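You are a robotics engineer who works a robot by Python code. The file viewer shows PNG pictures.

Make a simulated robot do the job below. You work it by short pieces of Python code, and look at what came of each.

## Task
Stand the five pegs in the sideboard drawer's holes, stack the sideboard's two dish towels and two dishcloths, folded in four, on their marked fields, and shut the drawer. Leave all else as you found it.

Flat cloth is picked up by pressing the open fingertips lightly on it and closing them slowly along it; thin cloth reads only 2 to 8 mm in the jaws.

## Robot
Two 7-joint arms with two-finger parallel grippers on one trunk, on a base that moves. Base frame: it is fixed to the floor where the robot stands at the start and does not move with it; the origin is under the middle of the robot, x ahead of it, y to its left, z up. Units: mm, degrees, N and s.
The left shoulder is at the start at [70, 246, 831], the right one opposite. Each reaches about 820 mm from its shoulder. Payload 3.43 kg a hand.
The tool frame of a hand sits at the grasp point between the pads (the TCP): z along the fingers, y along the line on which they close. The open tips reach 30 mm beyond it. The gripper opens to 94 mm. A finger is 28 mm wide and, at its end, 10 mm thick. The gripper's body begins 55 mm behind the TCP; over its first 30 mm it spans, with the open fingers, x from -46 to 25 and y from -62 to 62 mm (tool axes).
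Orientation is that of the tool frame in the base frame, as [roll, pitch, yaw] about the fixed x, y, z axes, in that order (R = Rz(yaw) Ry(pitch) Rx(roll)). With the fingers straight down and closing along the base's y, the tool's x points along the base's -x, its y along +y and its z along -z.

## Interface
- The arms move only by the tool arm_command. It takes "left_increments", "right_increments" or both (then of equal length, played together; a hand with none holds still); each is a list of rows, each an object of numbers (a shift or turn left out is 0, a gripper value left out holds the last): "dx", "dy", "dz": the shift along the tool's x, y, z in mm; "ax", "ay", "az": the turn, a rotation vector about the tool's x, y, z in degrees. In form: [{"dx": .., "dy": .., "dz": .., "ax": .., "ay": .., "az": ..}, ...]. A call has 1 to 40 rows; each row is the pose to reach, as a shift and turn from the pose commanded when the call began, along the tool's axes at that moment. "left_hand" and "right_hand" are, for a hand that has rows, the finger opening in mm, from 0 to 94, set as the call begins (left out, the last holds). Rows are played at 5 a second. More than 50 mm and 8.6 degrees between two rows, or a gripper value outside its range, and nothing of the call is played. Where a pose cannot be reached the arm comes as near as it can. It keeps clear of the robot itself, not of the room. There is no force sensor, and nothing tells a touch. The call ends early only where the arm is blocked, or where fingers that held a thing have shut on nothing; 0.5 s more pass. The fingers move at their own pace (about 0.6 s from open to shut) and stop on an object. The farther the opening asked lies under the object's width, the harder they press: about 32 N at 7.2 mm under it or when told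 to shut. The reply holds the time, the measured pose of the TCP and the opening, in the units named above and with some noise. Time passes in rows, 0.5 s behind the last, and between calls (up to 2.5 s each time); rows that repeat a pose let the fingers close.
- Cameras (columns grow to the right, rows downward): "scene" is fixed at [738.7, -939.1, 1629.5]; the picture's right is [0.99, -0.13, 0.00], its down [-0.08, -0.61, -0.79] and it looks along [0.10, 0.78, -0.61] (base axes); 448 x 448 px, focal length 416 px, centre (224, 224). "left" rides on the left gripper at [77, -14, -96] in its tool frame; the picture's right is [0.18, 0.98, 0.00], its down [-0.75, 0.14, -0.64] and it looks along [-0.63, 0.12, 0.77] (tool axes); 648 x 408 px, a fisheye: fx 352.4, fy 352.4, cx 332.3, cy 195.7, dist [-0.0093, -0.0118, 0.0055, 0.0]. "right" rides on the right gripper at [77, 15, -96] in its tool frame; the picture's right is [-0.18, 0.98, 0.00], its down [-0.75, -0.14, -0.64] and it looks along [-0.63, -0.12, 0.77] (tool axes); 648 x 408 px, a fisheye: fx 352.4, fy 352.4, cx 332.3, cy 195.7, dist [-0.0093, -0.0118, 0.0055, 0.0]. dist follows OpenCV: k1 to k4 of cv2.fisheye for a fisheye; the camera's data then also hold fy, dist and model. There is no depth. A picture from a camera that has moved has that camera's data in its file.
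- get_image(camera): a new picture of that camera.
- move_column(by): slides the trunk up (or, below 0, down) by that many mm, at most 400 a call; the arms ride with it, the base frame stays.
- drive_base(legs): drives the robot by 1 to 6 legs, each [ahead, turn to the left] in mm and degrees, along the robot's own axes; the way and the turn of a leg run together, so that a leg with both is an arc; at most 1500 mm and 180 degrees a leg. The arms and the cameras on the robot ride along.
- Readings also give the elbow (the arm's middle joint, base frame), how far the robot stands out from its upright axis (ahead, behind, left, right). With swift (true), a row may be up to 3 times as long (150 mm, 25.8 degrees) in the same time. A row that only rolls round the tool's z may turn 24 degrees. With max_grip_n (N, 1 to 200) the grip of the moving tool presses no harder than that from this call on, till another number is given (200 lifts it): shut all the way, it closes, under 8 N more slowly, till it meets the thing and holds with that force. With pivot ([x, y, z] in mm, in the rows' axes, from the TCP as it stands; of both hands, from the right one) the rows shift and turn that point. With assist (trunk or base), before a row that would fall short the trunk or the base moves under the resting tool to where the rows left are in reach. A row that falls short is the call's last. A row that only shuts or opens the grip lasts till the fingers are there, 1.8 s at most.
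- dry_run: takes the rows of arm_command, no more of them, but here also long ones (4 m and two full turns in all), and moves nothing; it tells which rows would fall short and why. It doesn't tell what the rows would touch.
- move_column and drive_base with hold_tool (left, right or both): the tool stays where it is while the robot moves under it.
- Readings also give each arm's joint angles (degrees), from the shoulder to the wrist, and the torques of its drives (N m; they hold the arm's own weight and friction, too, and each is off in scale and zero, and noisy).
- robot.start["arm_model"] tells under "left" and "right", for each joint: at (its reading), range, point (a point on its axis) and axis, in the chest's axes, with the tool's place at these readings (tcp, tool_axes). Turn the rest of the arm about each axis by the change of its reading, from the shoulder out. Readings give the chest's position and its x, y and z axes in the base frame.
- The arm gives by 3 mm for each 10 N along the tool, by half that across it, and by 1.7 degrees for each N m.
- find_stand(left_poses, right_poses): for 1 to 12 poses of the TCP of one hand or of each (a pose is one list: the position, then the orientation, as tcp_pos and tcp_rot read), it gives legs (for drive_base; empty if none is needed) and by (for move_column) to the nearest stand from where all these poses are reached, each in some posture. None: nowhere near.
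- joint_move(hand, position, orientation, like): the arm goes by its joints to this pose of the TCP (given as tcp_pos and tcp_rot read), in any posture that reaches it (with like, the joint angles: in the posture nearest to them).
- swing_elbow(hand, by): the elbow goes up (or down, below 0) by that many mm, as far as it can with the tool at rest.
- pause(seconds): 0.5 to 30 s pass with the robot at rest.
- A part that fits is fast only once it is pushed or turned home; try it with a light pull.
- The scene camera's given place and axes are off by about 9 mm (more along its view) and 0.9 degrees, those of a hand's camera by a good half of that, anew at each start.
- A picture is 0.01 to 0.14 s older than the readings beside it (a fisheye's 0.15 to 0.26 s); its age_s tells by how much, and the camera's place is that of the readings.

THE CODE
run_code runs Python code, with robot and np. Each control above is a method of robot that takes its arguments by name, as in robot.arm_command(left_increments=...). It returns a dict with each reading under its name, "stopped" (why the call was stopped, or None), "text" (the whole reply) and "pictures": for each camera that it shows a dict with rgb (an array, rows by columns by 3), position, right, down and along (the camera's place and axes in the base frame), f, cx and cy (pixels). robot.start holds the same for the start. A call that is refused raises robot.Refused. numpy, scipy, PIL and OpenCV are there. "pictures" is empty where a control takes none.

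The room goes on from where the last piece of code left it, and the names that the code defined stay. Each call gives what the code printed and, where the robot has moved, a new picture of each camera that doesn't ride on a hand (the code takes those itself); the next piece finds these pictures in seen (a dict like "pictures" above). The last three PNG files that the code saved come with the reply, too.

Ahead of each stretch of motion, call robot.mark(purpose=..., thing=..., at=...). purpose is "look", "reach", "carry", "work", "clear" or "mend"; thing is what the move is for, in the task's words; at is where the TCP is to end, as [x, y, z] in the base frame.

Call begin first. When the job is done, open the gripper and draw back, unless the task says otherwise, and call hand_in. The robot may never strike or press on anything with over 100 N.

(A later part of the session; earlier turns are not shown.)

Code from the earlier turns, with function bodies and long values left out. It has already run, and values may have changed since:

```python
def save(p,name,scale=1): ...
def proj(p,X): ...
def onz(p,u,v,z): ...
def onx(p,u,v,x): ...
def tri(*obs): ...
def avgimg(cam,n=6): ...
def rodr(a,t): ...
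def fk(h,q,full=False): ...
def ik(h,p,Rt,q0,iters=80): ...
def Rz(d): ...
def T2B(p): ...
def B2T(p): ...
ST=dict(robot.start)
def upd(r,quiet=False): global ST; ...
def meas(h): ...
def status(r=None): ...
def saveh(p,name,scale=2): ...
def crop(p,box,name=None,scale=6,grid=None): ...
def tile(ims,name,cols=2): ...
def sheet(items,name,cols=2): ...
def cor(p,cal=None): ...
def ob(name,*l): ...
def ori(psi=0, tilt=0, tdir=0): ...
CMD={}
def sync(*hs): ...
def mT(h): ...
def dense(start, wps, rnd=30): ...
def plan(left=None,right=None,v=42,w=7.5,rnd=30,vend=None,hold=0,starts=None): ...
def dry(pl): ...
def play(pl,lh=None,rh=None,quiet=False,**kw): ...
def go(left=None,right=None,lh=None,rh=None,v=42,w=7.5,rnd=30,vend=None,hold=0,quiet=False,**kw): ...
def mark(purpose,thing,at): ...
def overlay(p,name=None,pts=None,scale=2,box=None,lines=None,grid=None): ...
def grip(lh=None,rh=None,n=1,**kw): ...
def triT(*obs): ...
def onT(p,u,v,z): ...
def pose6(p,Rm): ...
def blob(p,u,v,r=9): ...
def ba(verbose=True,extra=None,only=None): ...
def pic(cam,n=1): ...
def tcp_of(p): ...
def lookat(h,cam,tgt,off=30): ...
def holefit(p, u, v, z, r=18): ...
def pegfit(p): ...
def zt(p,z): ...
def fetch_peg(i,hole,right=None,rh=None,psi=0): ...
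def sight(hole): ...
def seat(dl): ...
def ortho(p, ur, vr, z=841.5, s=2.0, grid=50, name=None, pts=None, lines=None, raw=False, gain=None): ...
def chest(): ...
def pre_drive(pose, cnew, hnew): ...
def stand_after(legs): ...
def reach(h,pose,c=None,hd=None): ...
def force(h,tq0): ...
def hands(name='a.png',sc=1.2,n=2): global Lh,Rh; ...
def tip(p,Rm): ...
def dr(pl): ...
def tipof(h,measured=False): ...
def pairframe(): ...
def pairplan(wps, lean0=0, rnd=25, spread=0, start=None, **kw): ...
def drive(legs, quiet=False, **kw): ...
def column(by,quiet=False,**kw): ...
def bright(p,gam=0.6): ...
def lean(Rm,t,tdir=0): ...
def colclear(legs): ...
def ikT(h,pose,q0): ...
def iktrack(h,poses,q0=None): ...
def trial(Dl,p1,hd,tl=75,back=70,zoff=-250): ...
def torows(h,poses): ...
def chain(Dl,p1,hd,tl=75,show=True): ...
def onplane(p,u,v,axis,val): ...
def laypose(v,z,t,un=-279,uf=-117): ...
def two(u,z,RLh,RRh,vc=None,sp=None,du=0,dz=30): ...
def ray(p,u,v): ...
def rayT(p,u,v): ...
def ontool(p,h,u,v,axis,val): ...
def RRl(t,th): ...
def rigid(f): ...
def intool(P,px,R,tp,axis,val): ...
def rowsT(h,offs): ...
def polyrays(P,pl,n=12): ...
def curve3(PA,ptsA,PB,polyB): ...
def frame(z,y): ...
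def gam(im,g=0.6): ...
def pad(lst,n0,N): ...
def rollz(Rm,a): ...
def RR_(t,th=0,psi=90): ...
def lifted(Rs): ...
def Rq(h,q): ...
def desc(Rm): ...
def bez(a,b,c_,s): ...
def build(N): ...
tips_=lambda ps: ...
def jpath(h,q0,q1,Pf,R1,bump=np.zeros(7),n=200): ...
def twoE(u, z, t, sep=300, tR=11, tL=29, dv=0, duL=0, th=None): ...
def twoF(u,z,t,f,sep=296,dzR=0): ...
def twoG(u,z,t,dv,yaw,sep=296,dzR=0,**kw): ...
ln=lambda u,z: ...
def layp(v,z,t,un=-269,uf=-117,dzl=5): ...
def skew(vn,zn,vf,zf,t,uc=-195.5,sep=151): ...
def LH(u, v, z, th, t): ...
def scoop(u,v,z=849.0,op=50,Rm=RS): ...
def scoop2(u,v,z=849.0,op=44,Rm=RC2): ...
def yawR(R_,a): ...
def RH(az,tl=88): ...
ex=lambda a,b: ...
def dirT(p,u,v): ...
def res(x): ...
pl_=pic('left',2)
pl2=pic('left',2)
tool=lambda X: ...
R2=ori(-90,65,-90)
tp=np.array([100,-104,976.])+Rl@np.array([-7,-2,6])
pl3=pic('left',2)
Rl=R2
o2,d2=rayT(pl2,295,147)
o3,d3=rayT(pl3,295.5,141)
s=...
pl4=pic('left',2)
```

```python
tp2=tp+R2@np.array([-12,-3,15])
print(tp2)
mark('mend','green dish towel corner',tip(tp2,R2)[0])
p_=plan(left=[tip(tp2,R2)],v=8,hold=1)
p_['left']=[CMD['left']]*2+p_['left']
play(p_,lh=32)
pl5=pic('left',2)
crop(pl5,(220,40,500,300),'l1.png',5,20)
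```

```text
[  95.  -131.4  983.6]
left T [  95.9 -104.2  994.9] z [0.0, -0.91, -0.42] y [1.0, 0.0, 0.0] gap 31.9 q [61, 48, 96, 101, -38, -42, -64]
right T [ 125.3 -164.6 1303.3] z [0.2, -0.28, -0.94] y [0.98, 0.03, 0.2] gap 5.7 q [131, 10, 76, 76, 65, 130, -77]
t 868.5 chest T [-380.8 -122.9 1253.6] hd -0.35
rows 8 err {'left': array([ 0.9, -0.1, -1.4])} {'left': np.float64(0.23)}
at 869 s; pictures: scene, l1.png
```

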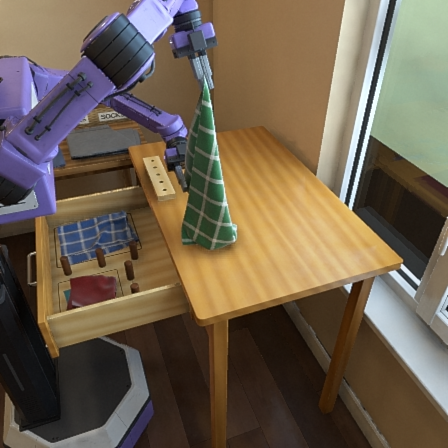

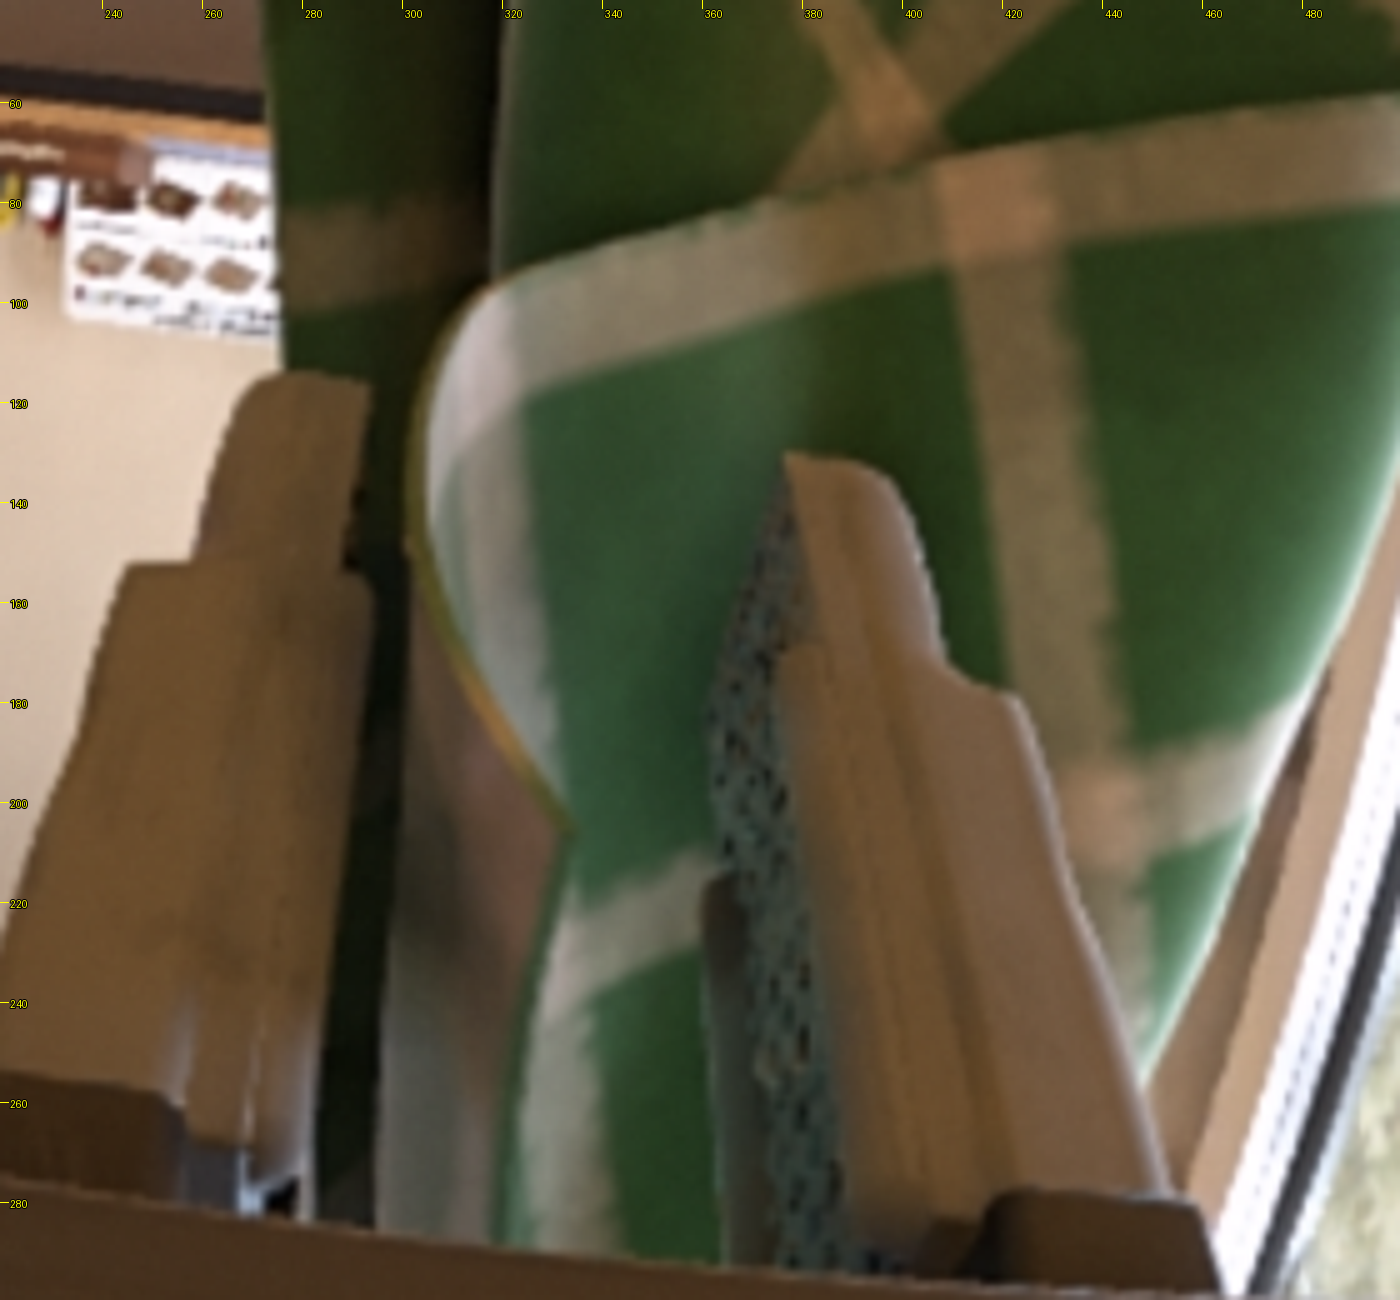

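```python
pl6=pic('left',1)
crop(pl6,(220,40,500,300),'l1.png',5,20)
Rl=R2;tl=tipof('left',True)
for px in [(333,205),(302,140),(317,97),(320,280)]:
    o3,d3=rayT(pl5,*px);print(px,[tuple(tool(o3+s*d3)) for s in range(90,190,15)])
ps3=pic('scene',2);crop(ps3,(150,110,260,260),'s.png',8,10)
```

```text
(333, 205) [(np.float64(21.0), np.float64(-3.0), np.float64(-58.0)), (np.float64(11.0), np.float64(-1.0), np.float64(-47.0)), (np.float64(1.0), np.float64(1.0), np.float64(-36.0)), (np.float64(-8.0), np.float64(3.0), np.float64(-25.0)), (np.float64(-18.0), np.float64(5.0), np.float64(-14.0)), (np.float64(-28.0), np.float64(7.0), np.float64(-2.0)), (np.float64(-38.0), np.float64(9.0), np.float64(9.0))]
(302, 140) [(np.float64(33.0), np.float64(-13.0), np.float64(-49.0)), (np.float64(25.0), np.float64(-13.0), np.float64(-36.0)), (np.float64(17.0), np.float64(-12.0), np.float64(-23.0)), (np.float64(9.0), np.float64(-12.0), np.float64(-10.0)), (np.float64(1.0), np.float64(-12.0), np.float64(3.0)), (np.float64(-6.0), np.float64(-11.0), np.float64(15.0)), (np.float64(-14.0), np.float64(-11.0), np.float64(28.0))]
(317, 97) [(np.float64(43.0), np.float64(-11.0), np.float64(-43.0)), (np.float64(37.0), np.float64(-10.0), np.float64(-30.0)), (np.float64(31.0), np.float64(-10.0), np.float64(-16.0)), (np.float64(25.0), np.float64(-9.0), np.float64(-2.0)), (np.float64(18.0), np.float64(-8.0), np.float64(11.0)), (np.float64(12.0), np.float64(-8.0), np.float64(25.0)), (np.float64(6.0), np.float64(-7.0), np.float64(39.0))]
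(320, 280) [(np.float64(8.0), np.float64(-4.0), np.float64(-72.0)), (np.float64(-4.0), np.float64(-2.0), np.float64(-64.0)), (np.float64(-16.0), np.float64(0.0), np.float64(-55.0)), (np.float64(-28.0), np.float64(2.0), np.float64(-46.0)), (np.float64(-40.0), np.float64(4.0), np.float64(-37.0)), (np.float64(-52.0), np.float64(5.0), np.float64(-28.0)), (np.float64(-64.0), np.float64(7.0), np.float64(-20.0))]
at 871 s; pictures: l1.png, s.png
```

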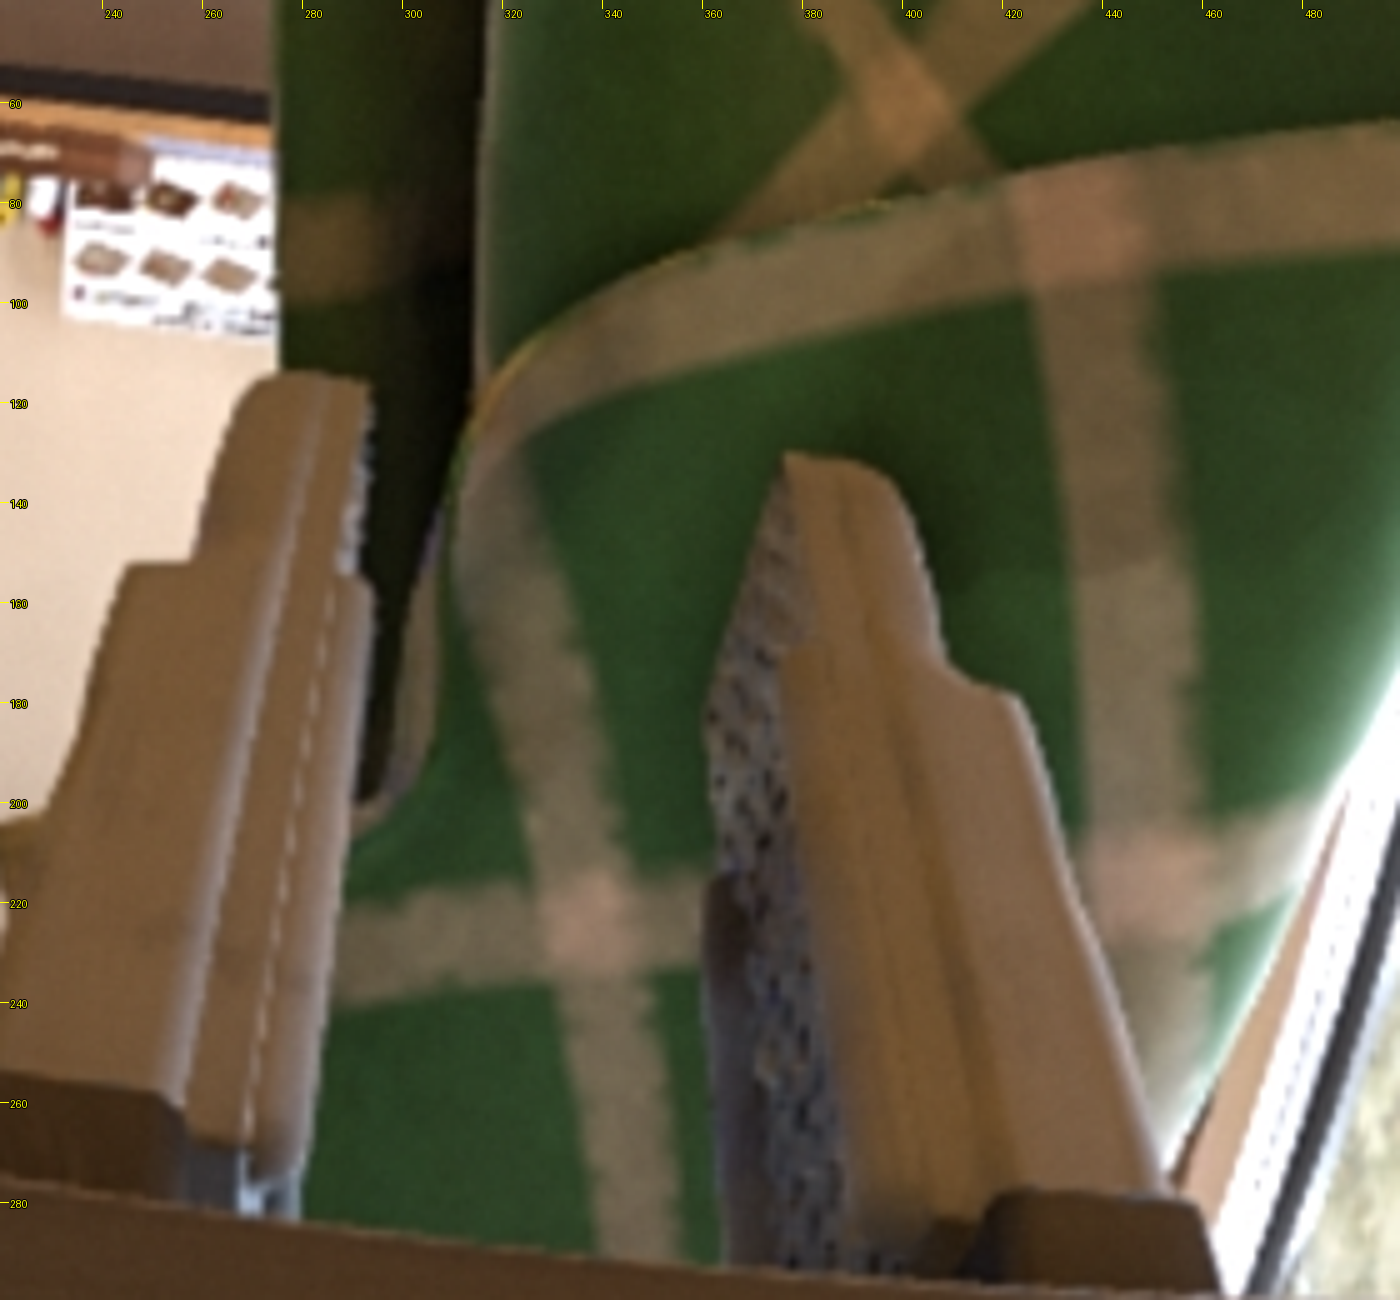

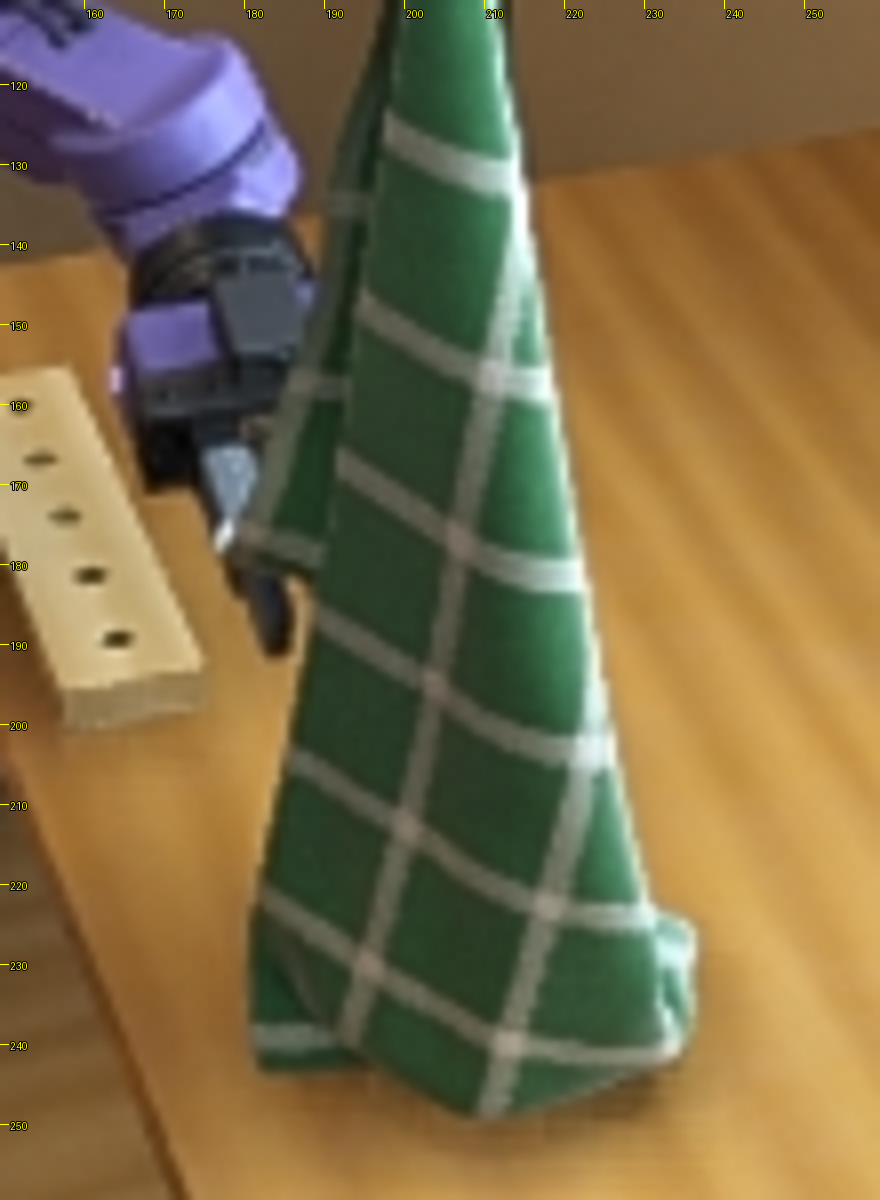

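```python
pl6=pic('left',3);ps3=pic('scene',6)
crop(pl6,(120,40,560,330),'l1.png',4,20)
im=crop(ps3,(165,110,215,200),None,18,5);gam(im,0.6).save('s.png') if hasattr(gam(im,0.6),'save') else None
```

```text
at 874 s; pictures: l1.png, s.png
```

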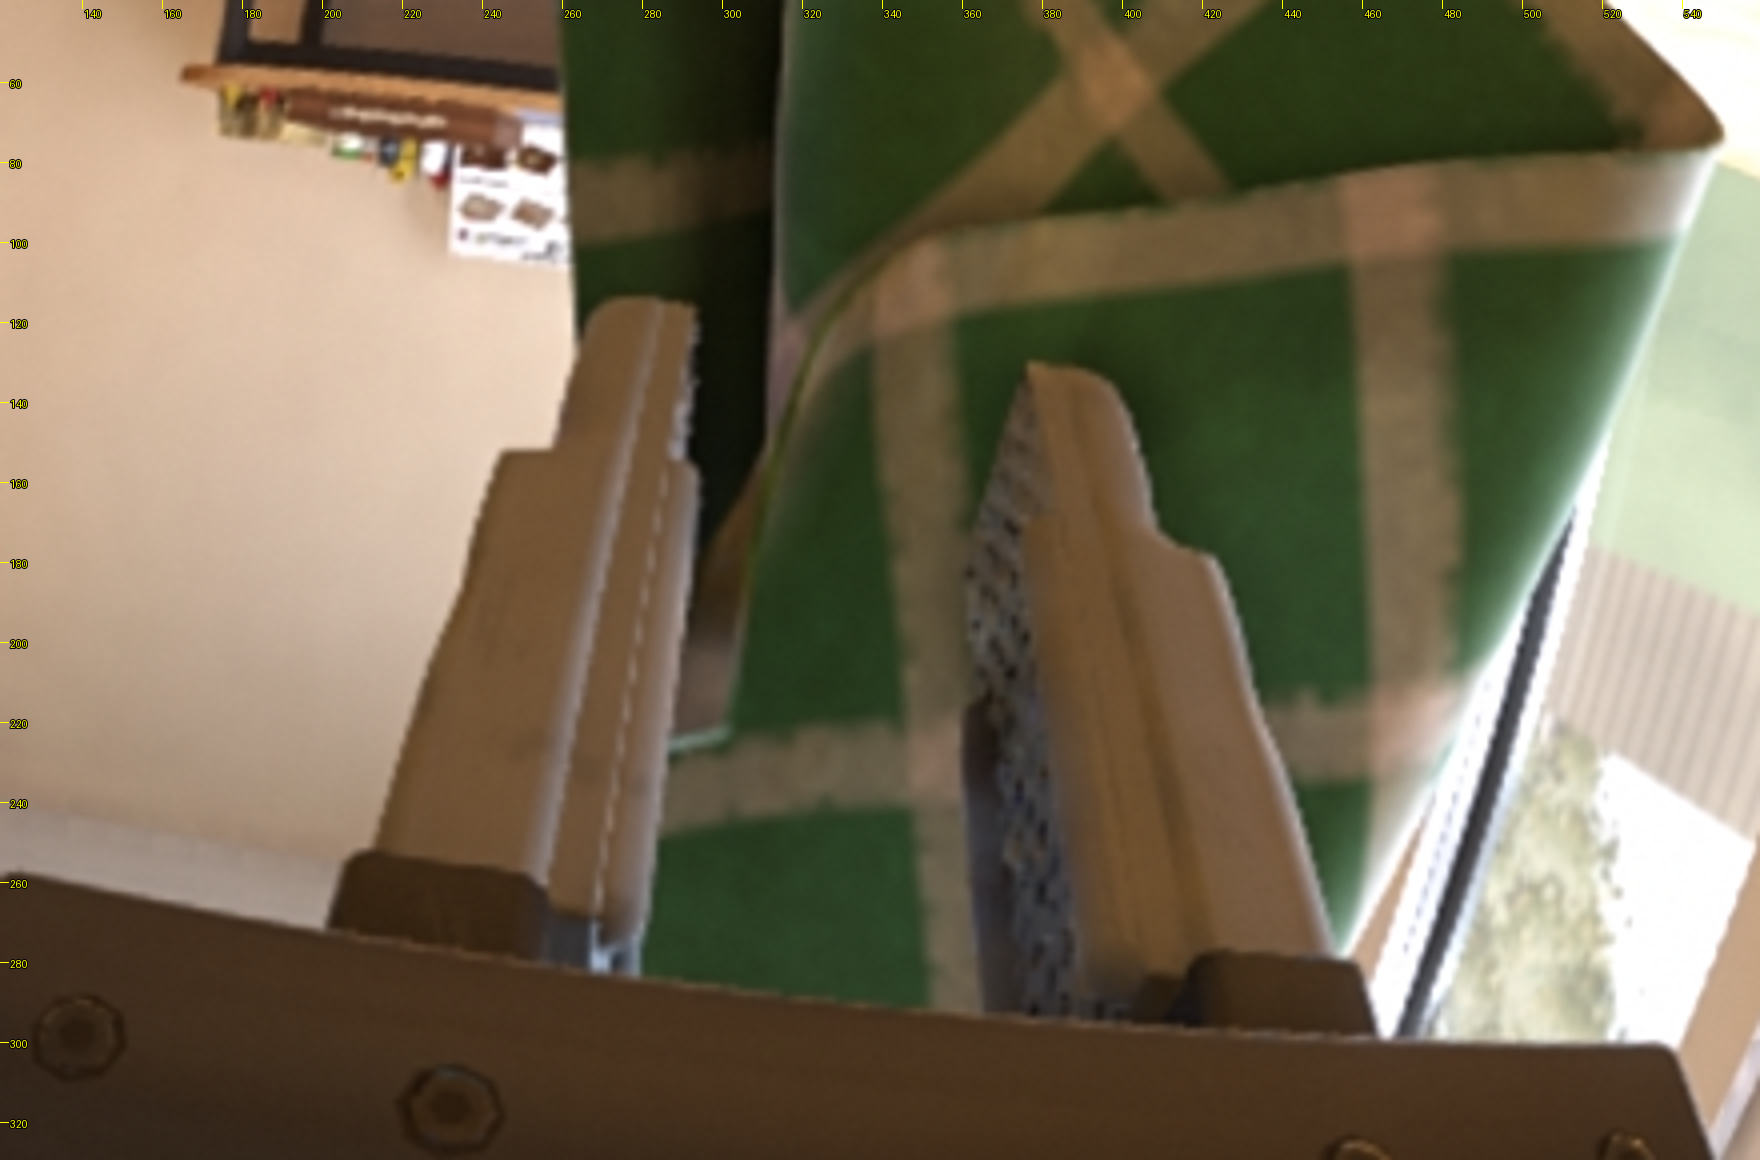

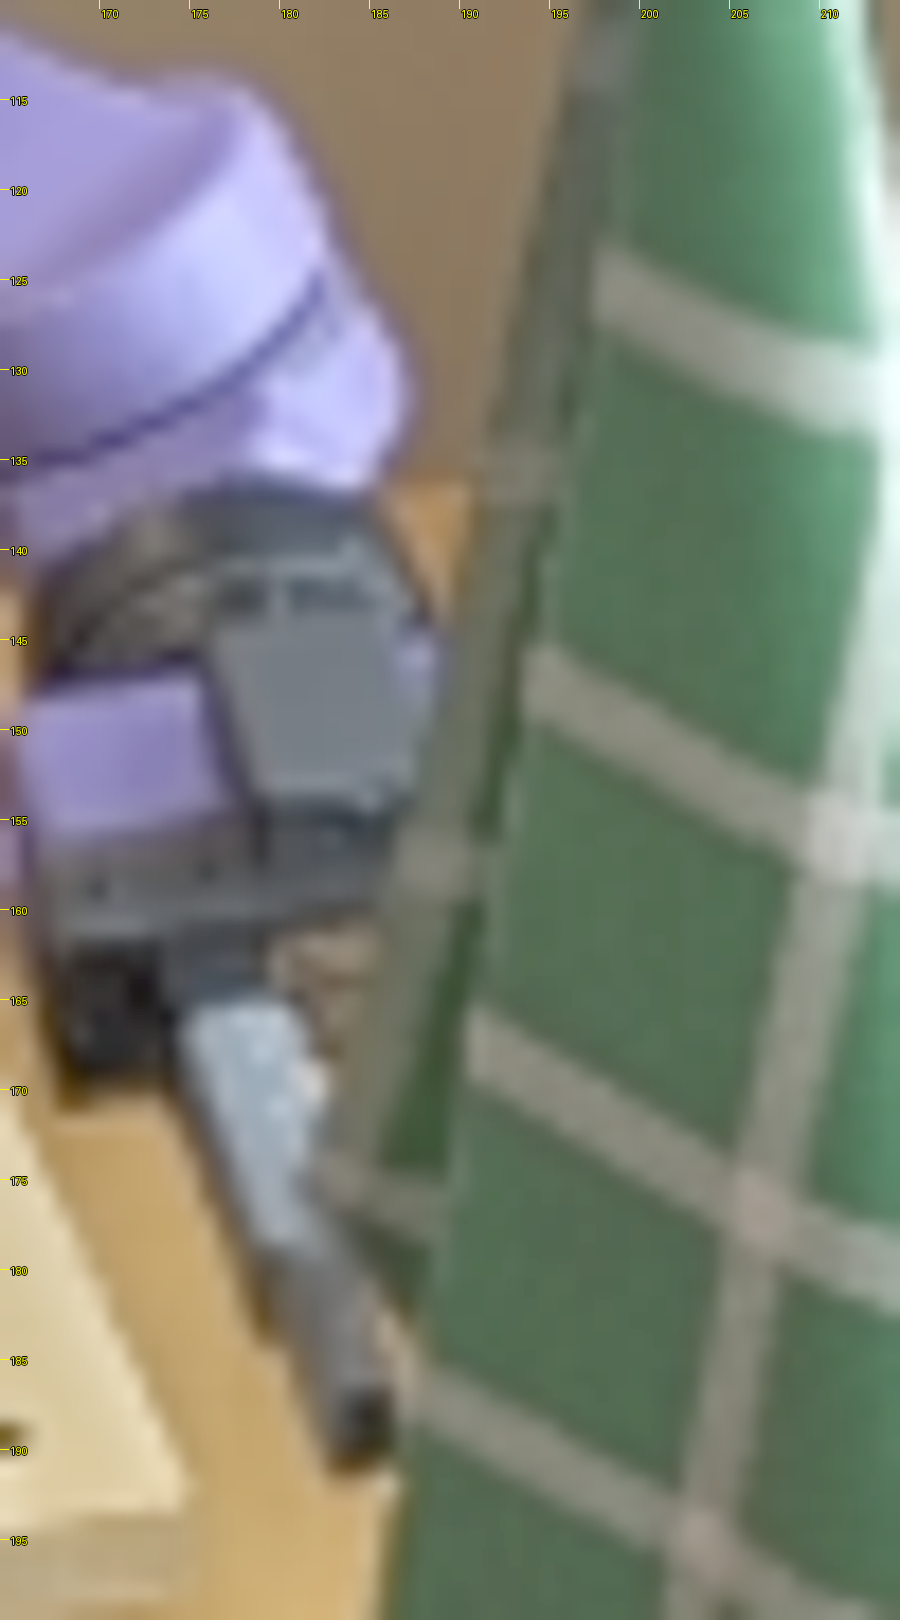

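```python
R3=ori(-52,72,-52)
tp3=np.array([62,-98,978.])
p_=plan(left=[tip((84,-122,981),ori(-80,67,-80)),tip(tp3,R3)],v=14,w=5,hold=2)
print(dr(p_))
print(iktrack('left',p_['left'],ST['left_joints'] if 'left_joints' in ST else None) if False else '')
print([k for k in ST.keys()])
```

```text
12 rows: every row is in reach
True

['stopped', 'text', 't', 'left_tcp_pos', 'left_tcp_rot', 'left_finger_gap', 'left_joint angles', 'left_joint torques', 'left_elbow', 'right_tcp_pos', 'right_tcp_rot', 'right_finger_gap', 'right_joint angles', 'right_joint torques', 'right_elbow', 'trunk travel left (down, up)', 'robot x, y, heading', 'stands out', 'chest position', 'chest axes', 'pictures', 'arm_model', "left joints allow a turn about the tool's z of", "right joints allow a turn about the tool's z of", 'taken']
at 877 s; pictures: scene
```

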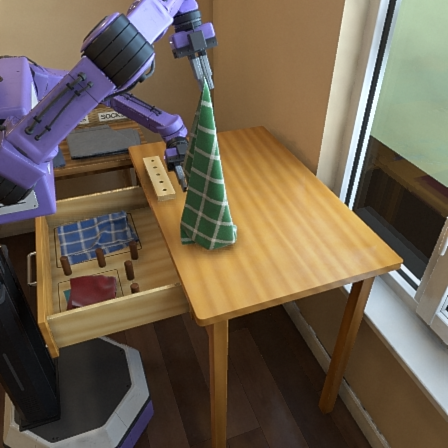

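```python
pl7=pic('left',1);ps4=pic('scene',3)
crop(pl7,(120,40,560,330),'l1.png',4,20)
im=crop(ps4,(165,110,215,200),None,14,5);gam(im,0.6).save('s.png')
```

```text
at 879 s; pictures: l1.png, s.png
```

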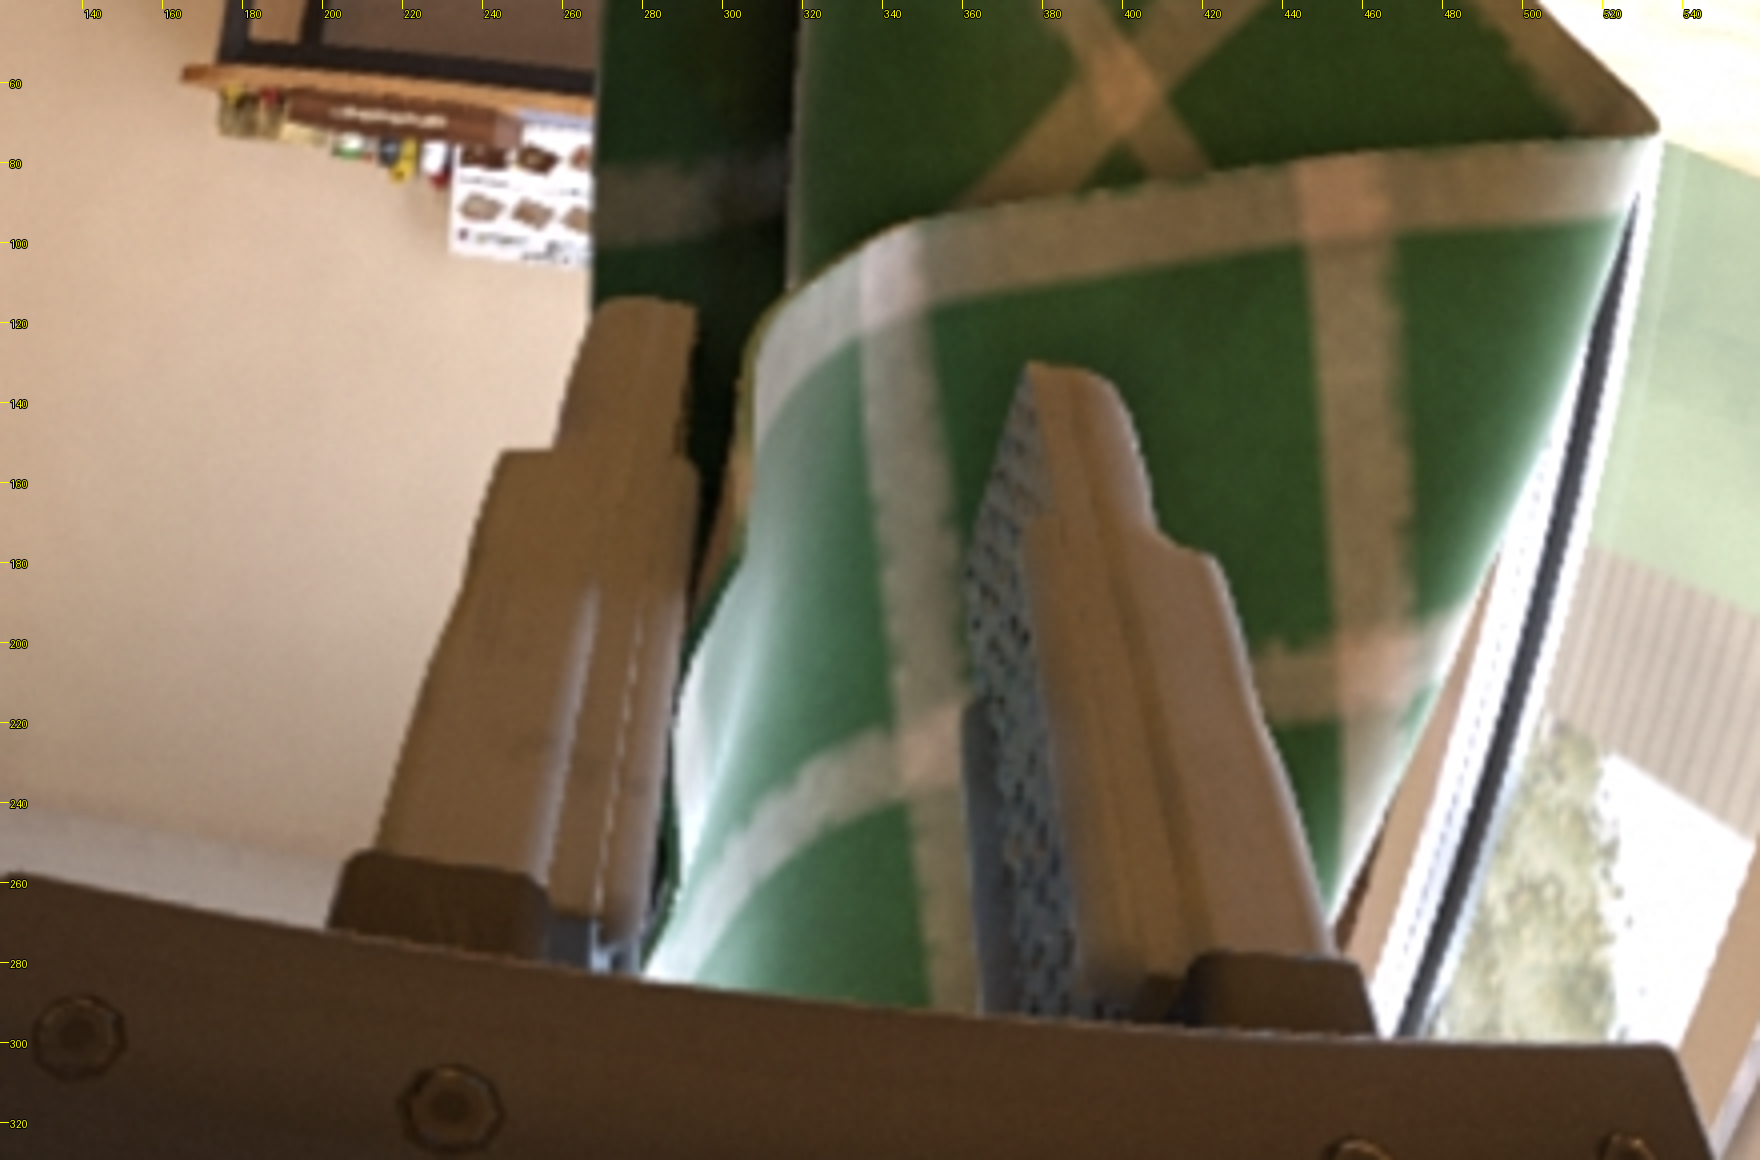

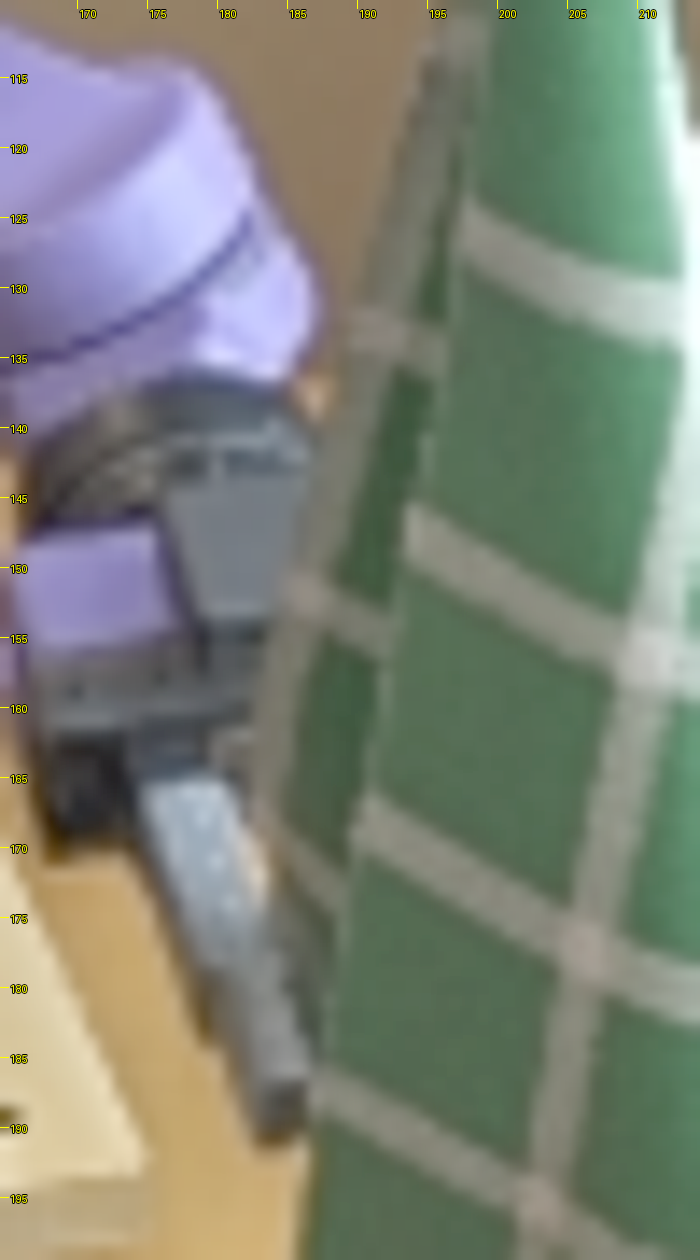

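```python
ims=[];Ps=[]
for i in range(6):
    robot.pause(seconds=1.1)
    p=pic('left',1);Ps.append(p)
    ims.append(crop(p,(240,60,440,300),None,3,20))
tile(ims,'l1.png',3)
ps4=pic('scene',3)
im=crop(ps4,(165,110,215,200),None,14,5);gam(im,0.6).save('s.png')
```

```text
at 889 s; pictures: scene, l1.png, s.png
```

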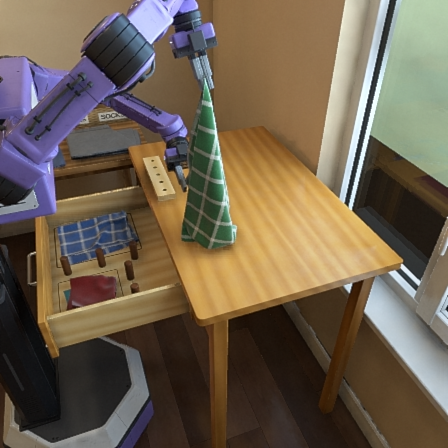

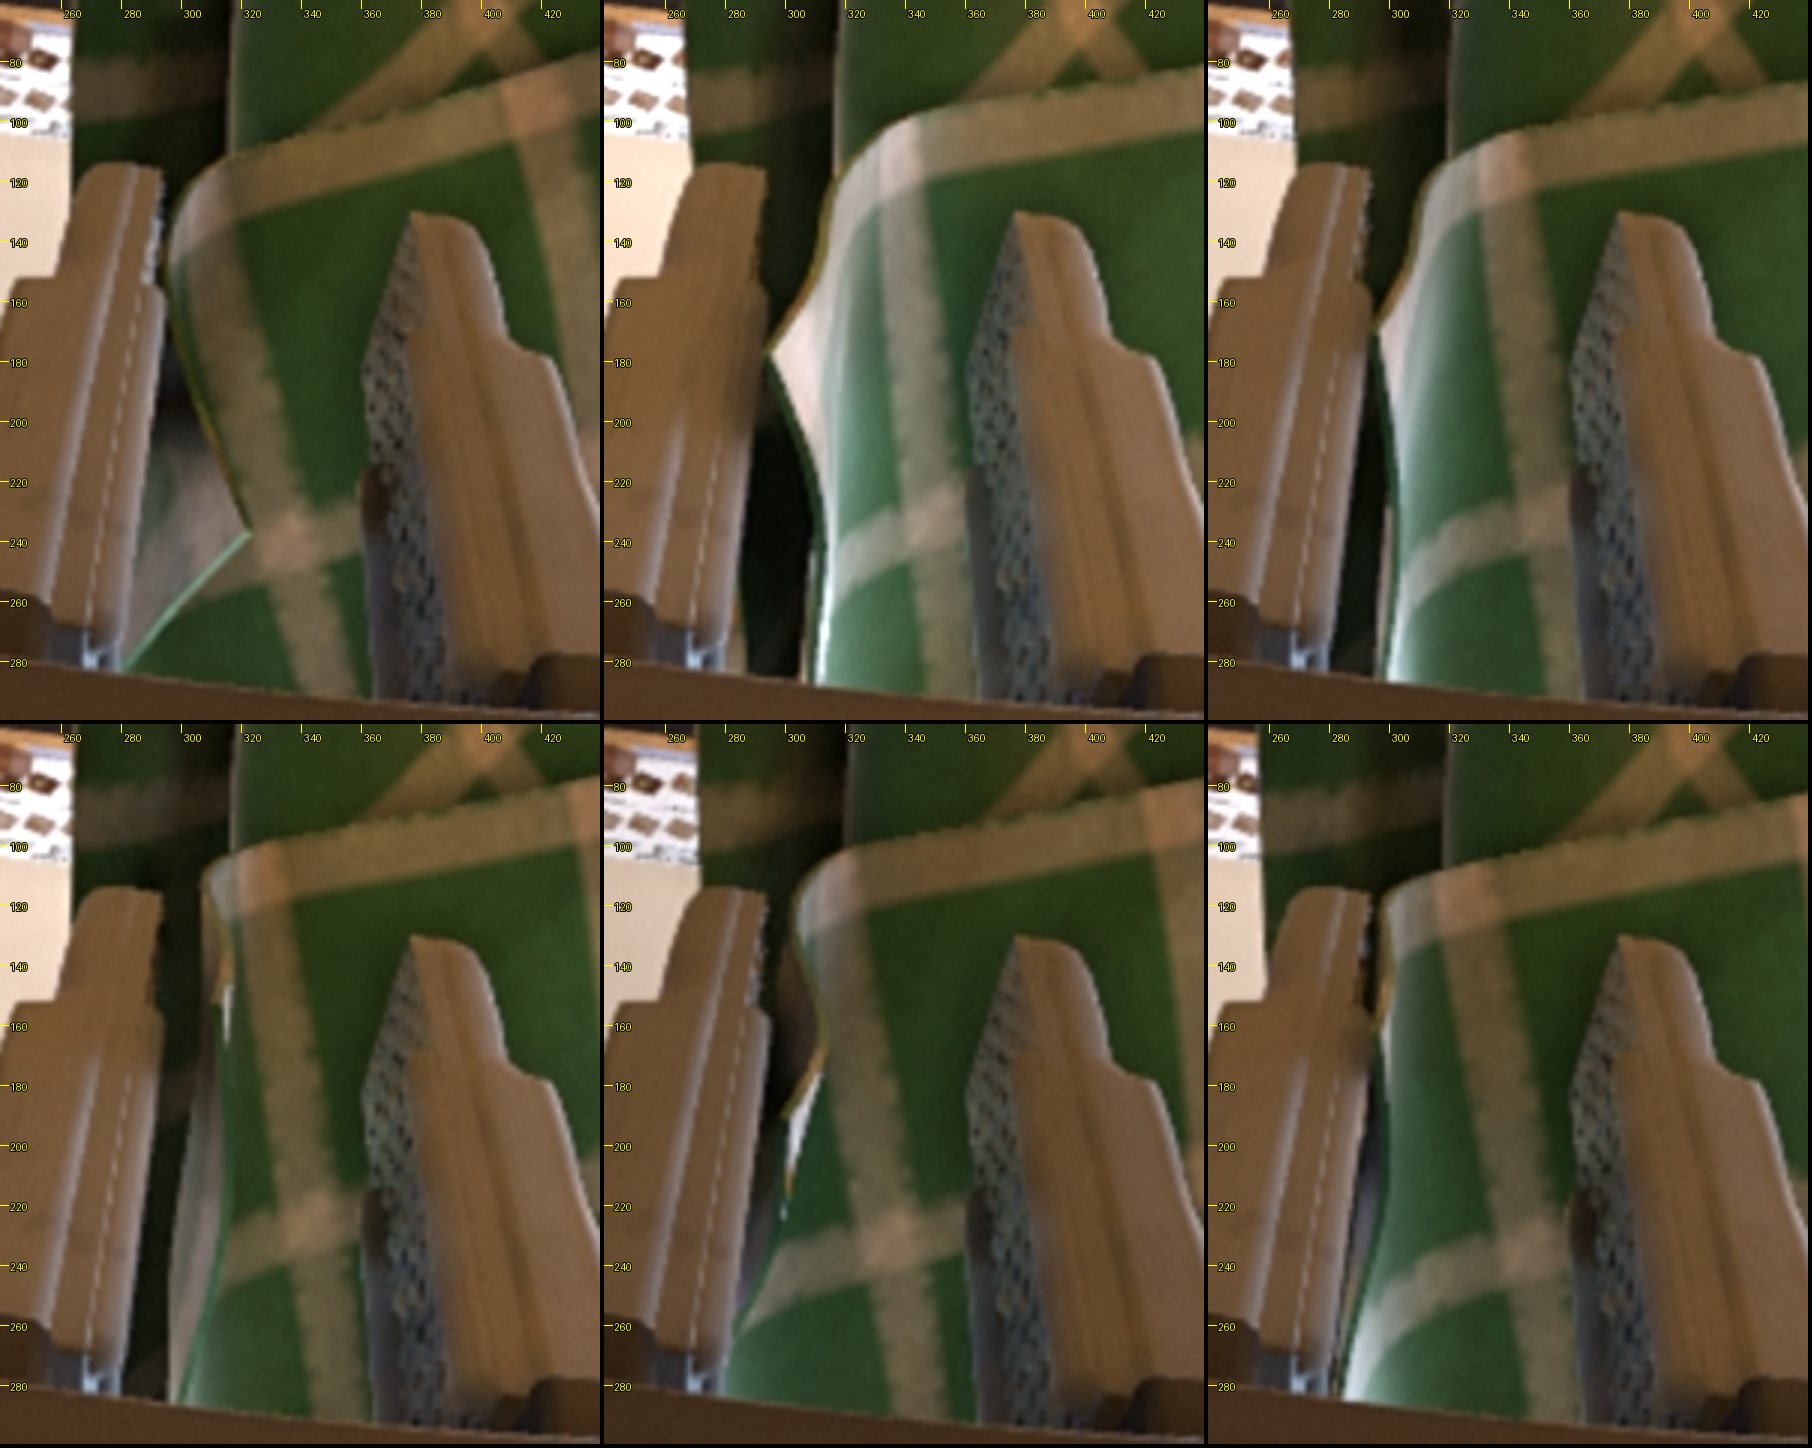

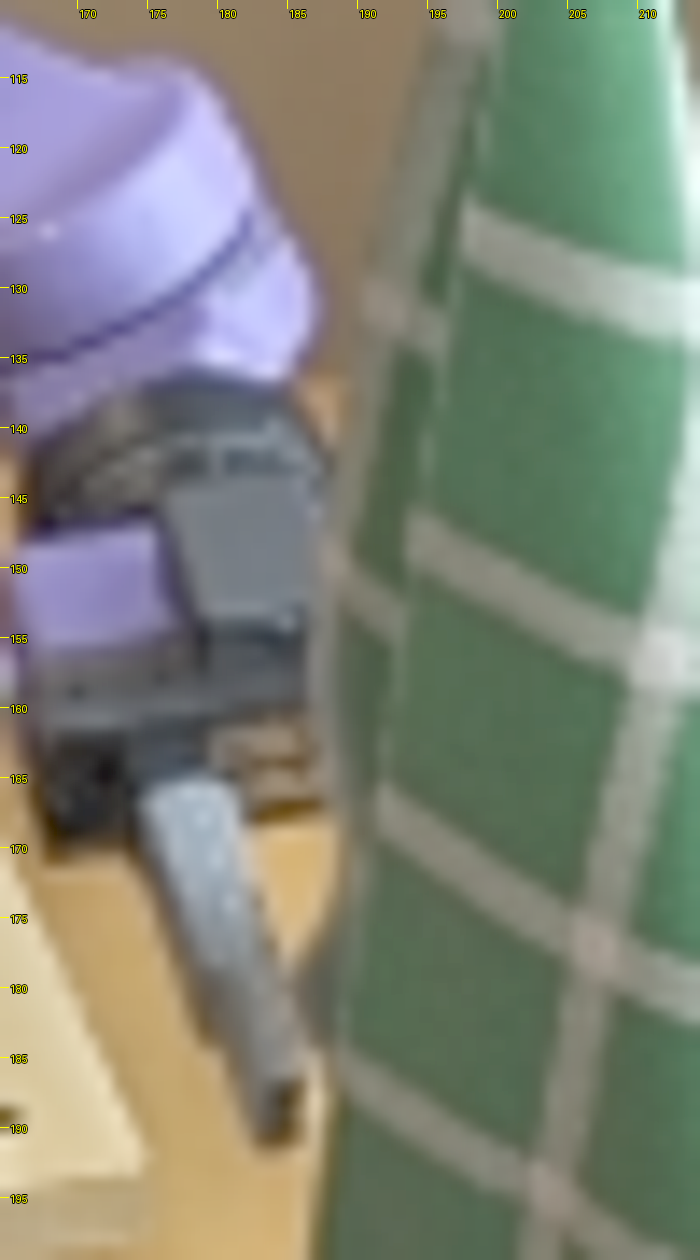

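```python
tp4=tp2+R2@np.array([-4,-5,-2])
mark('mend','green dish towel corner',tip(tp4,R2)[0])
p_=plan(left=[tip(tp4,R2)],v=4,hold=3)
play(p_,lh=0,max_grip_n=30)
pl8=pic('left',1);ps4=pic('scene',3)
crop(pl8,(220,40,500,300),'l1.png',5,20)
im=crop(ps4,(165,110,215,200),None,14,5);gam(im,0.6).save('s.png')
```

```text
left T [  90.9 -104.   998.9] z [0.0, -0.91, -0.42] y [1.0, 0.0, 0.0] gap 6.2 q [62, 49, 95, 102, -38, -41, -63]
right T [ 124.9 -164.2 1303.4] z [0.2, -0.28, -0.94] y [0.98, 0.03, 0.2] gap 5.5 q [131, 10, 76, 76, 65, 130, -77]
t 890.5 chest T [-381.  -122.5 1253.6] hd -0.35
rows 7 err {'left': array([ 0.9,  0. , -1.8])} {'left': np.float64(0.24)}
at 891 s; pictures: scene, l1.png, s.png
```

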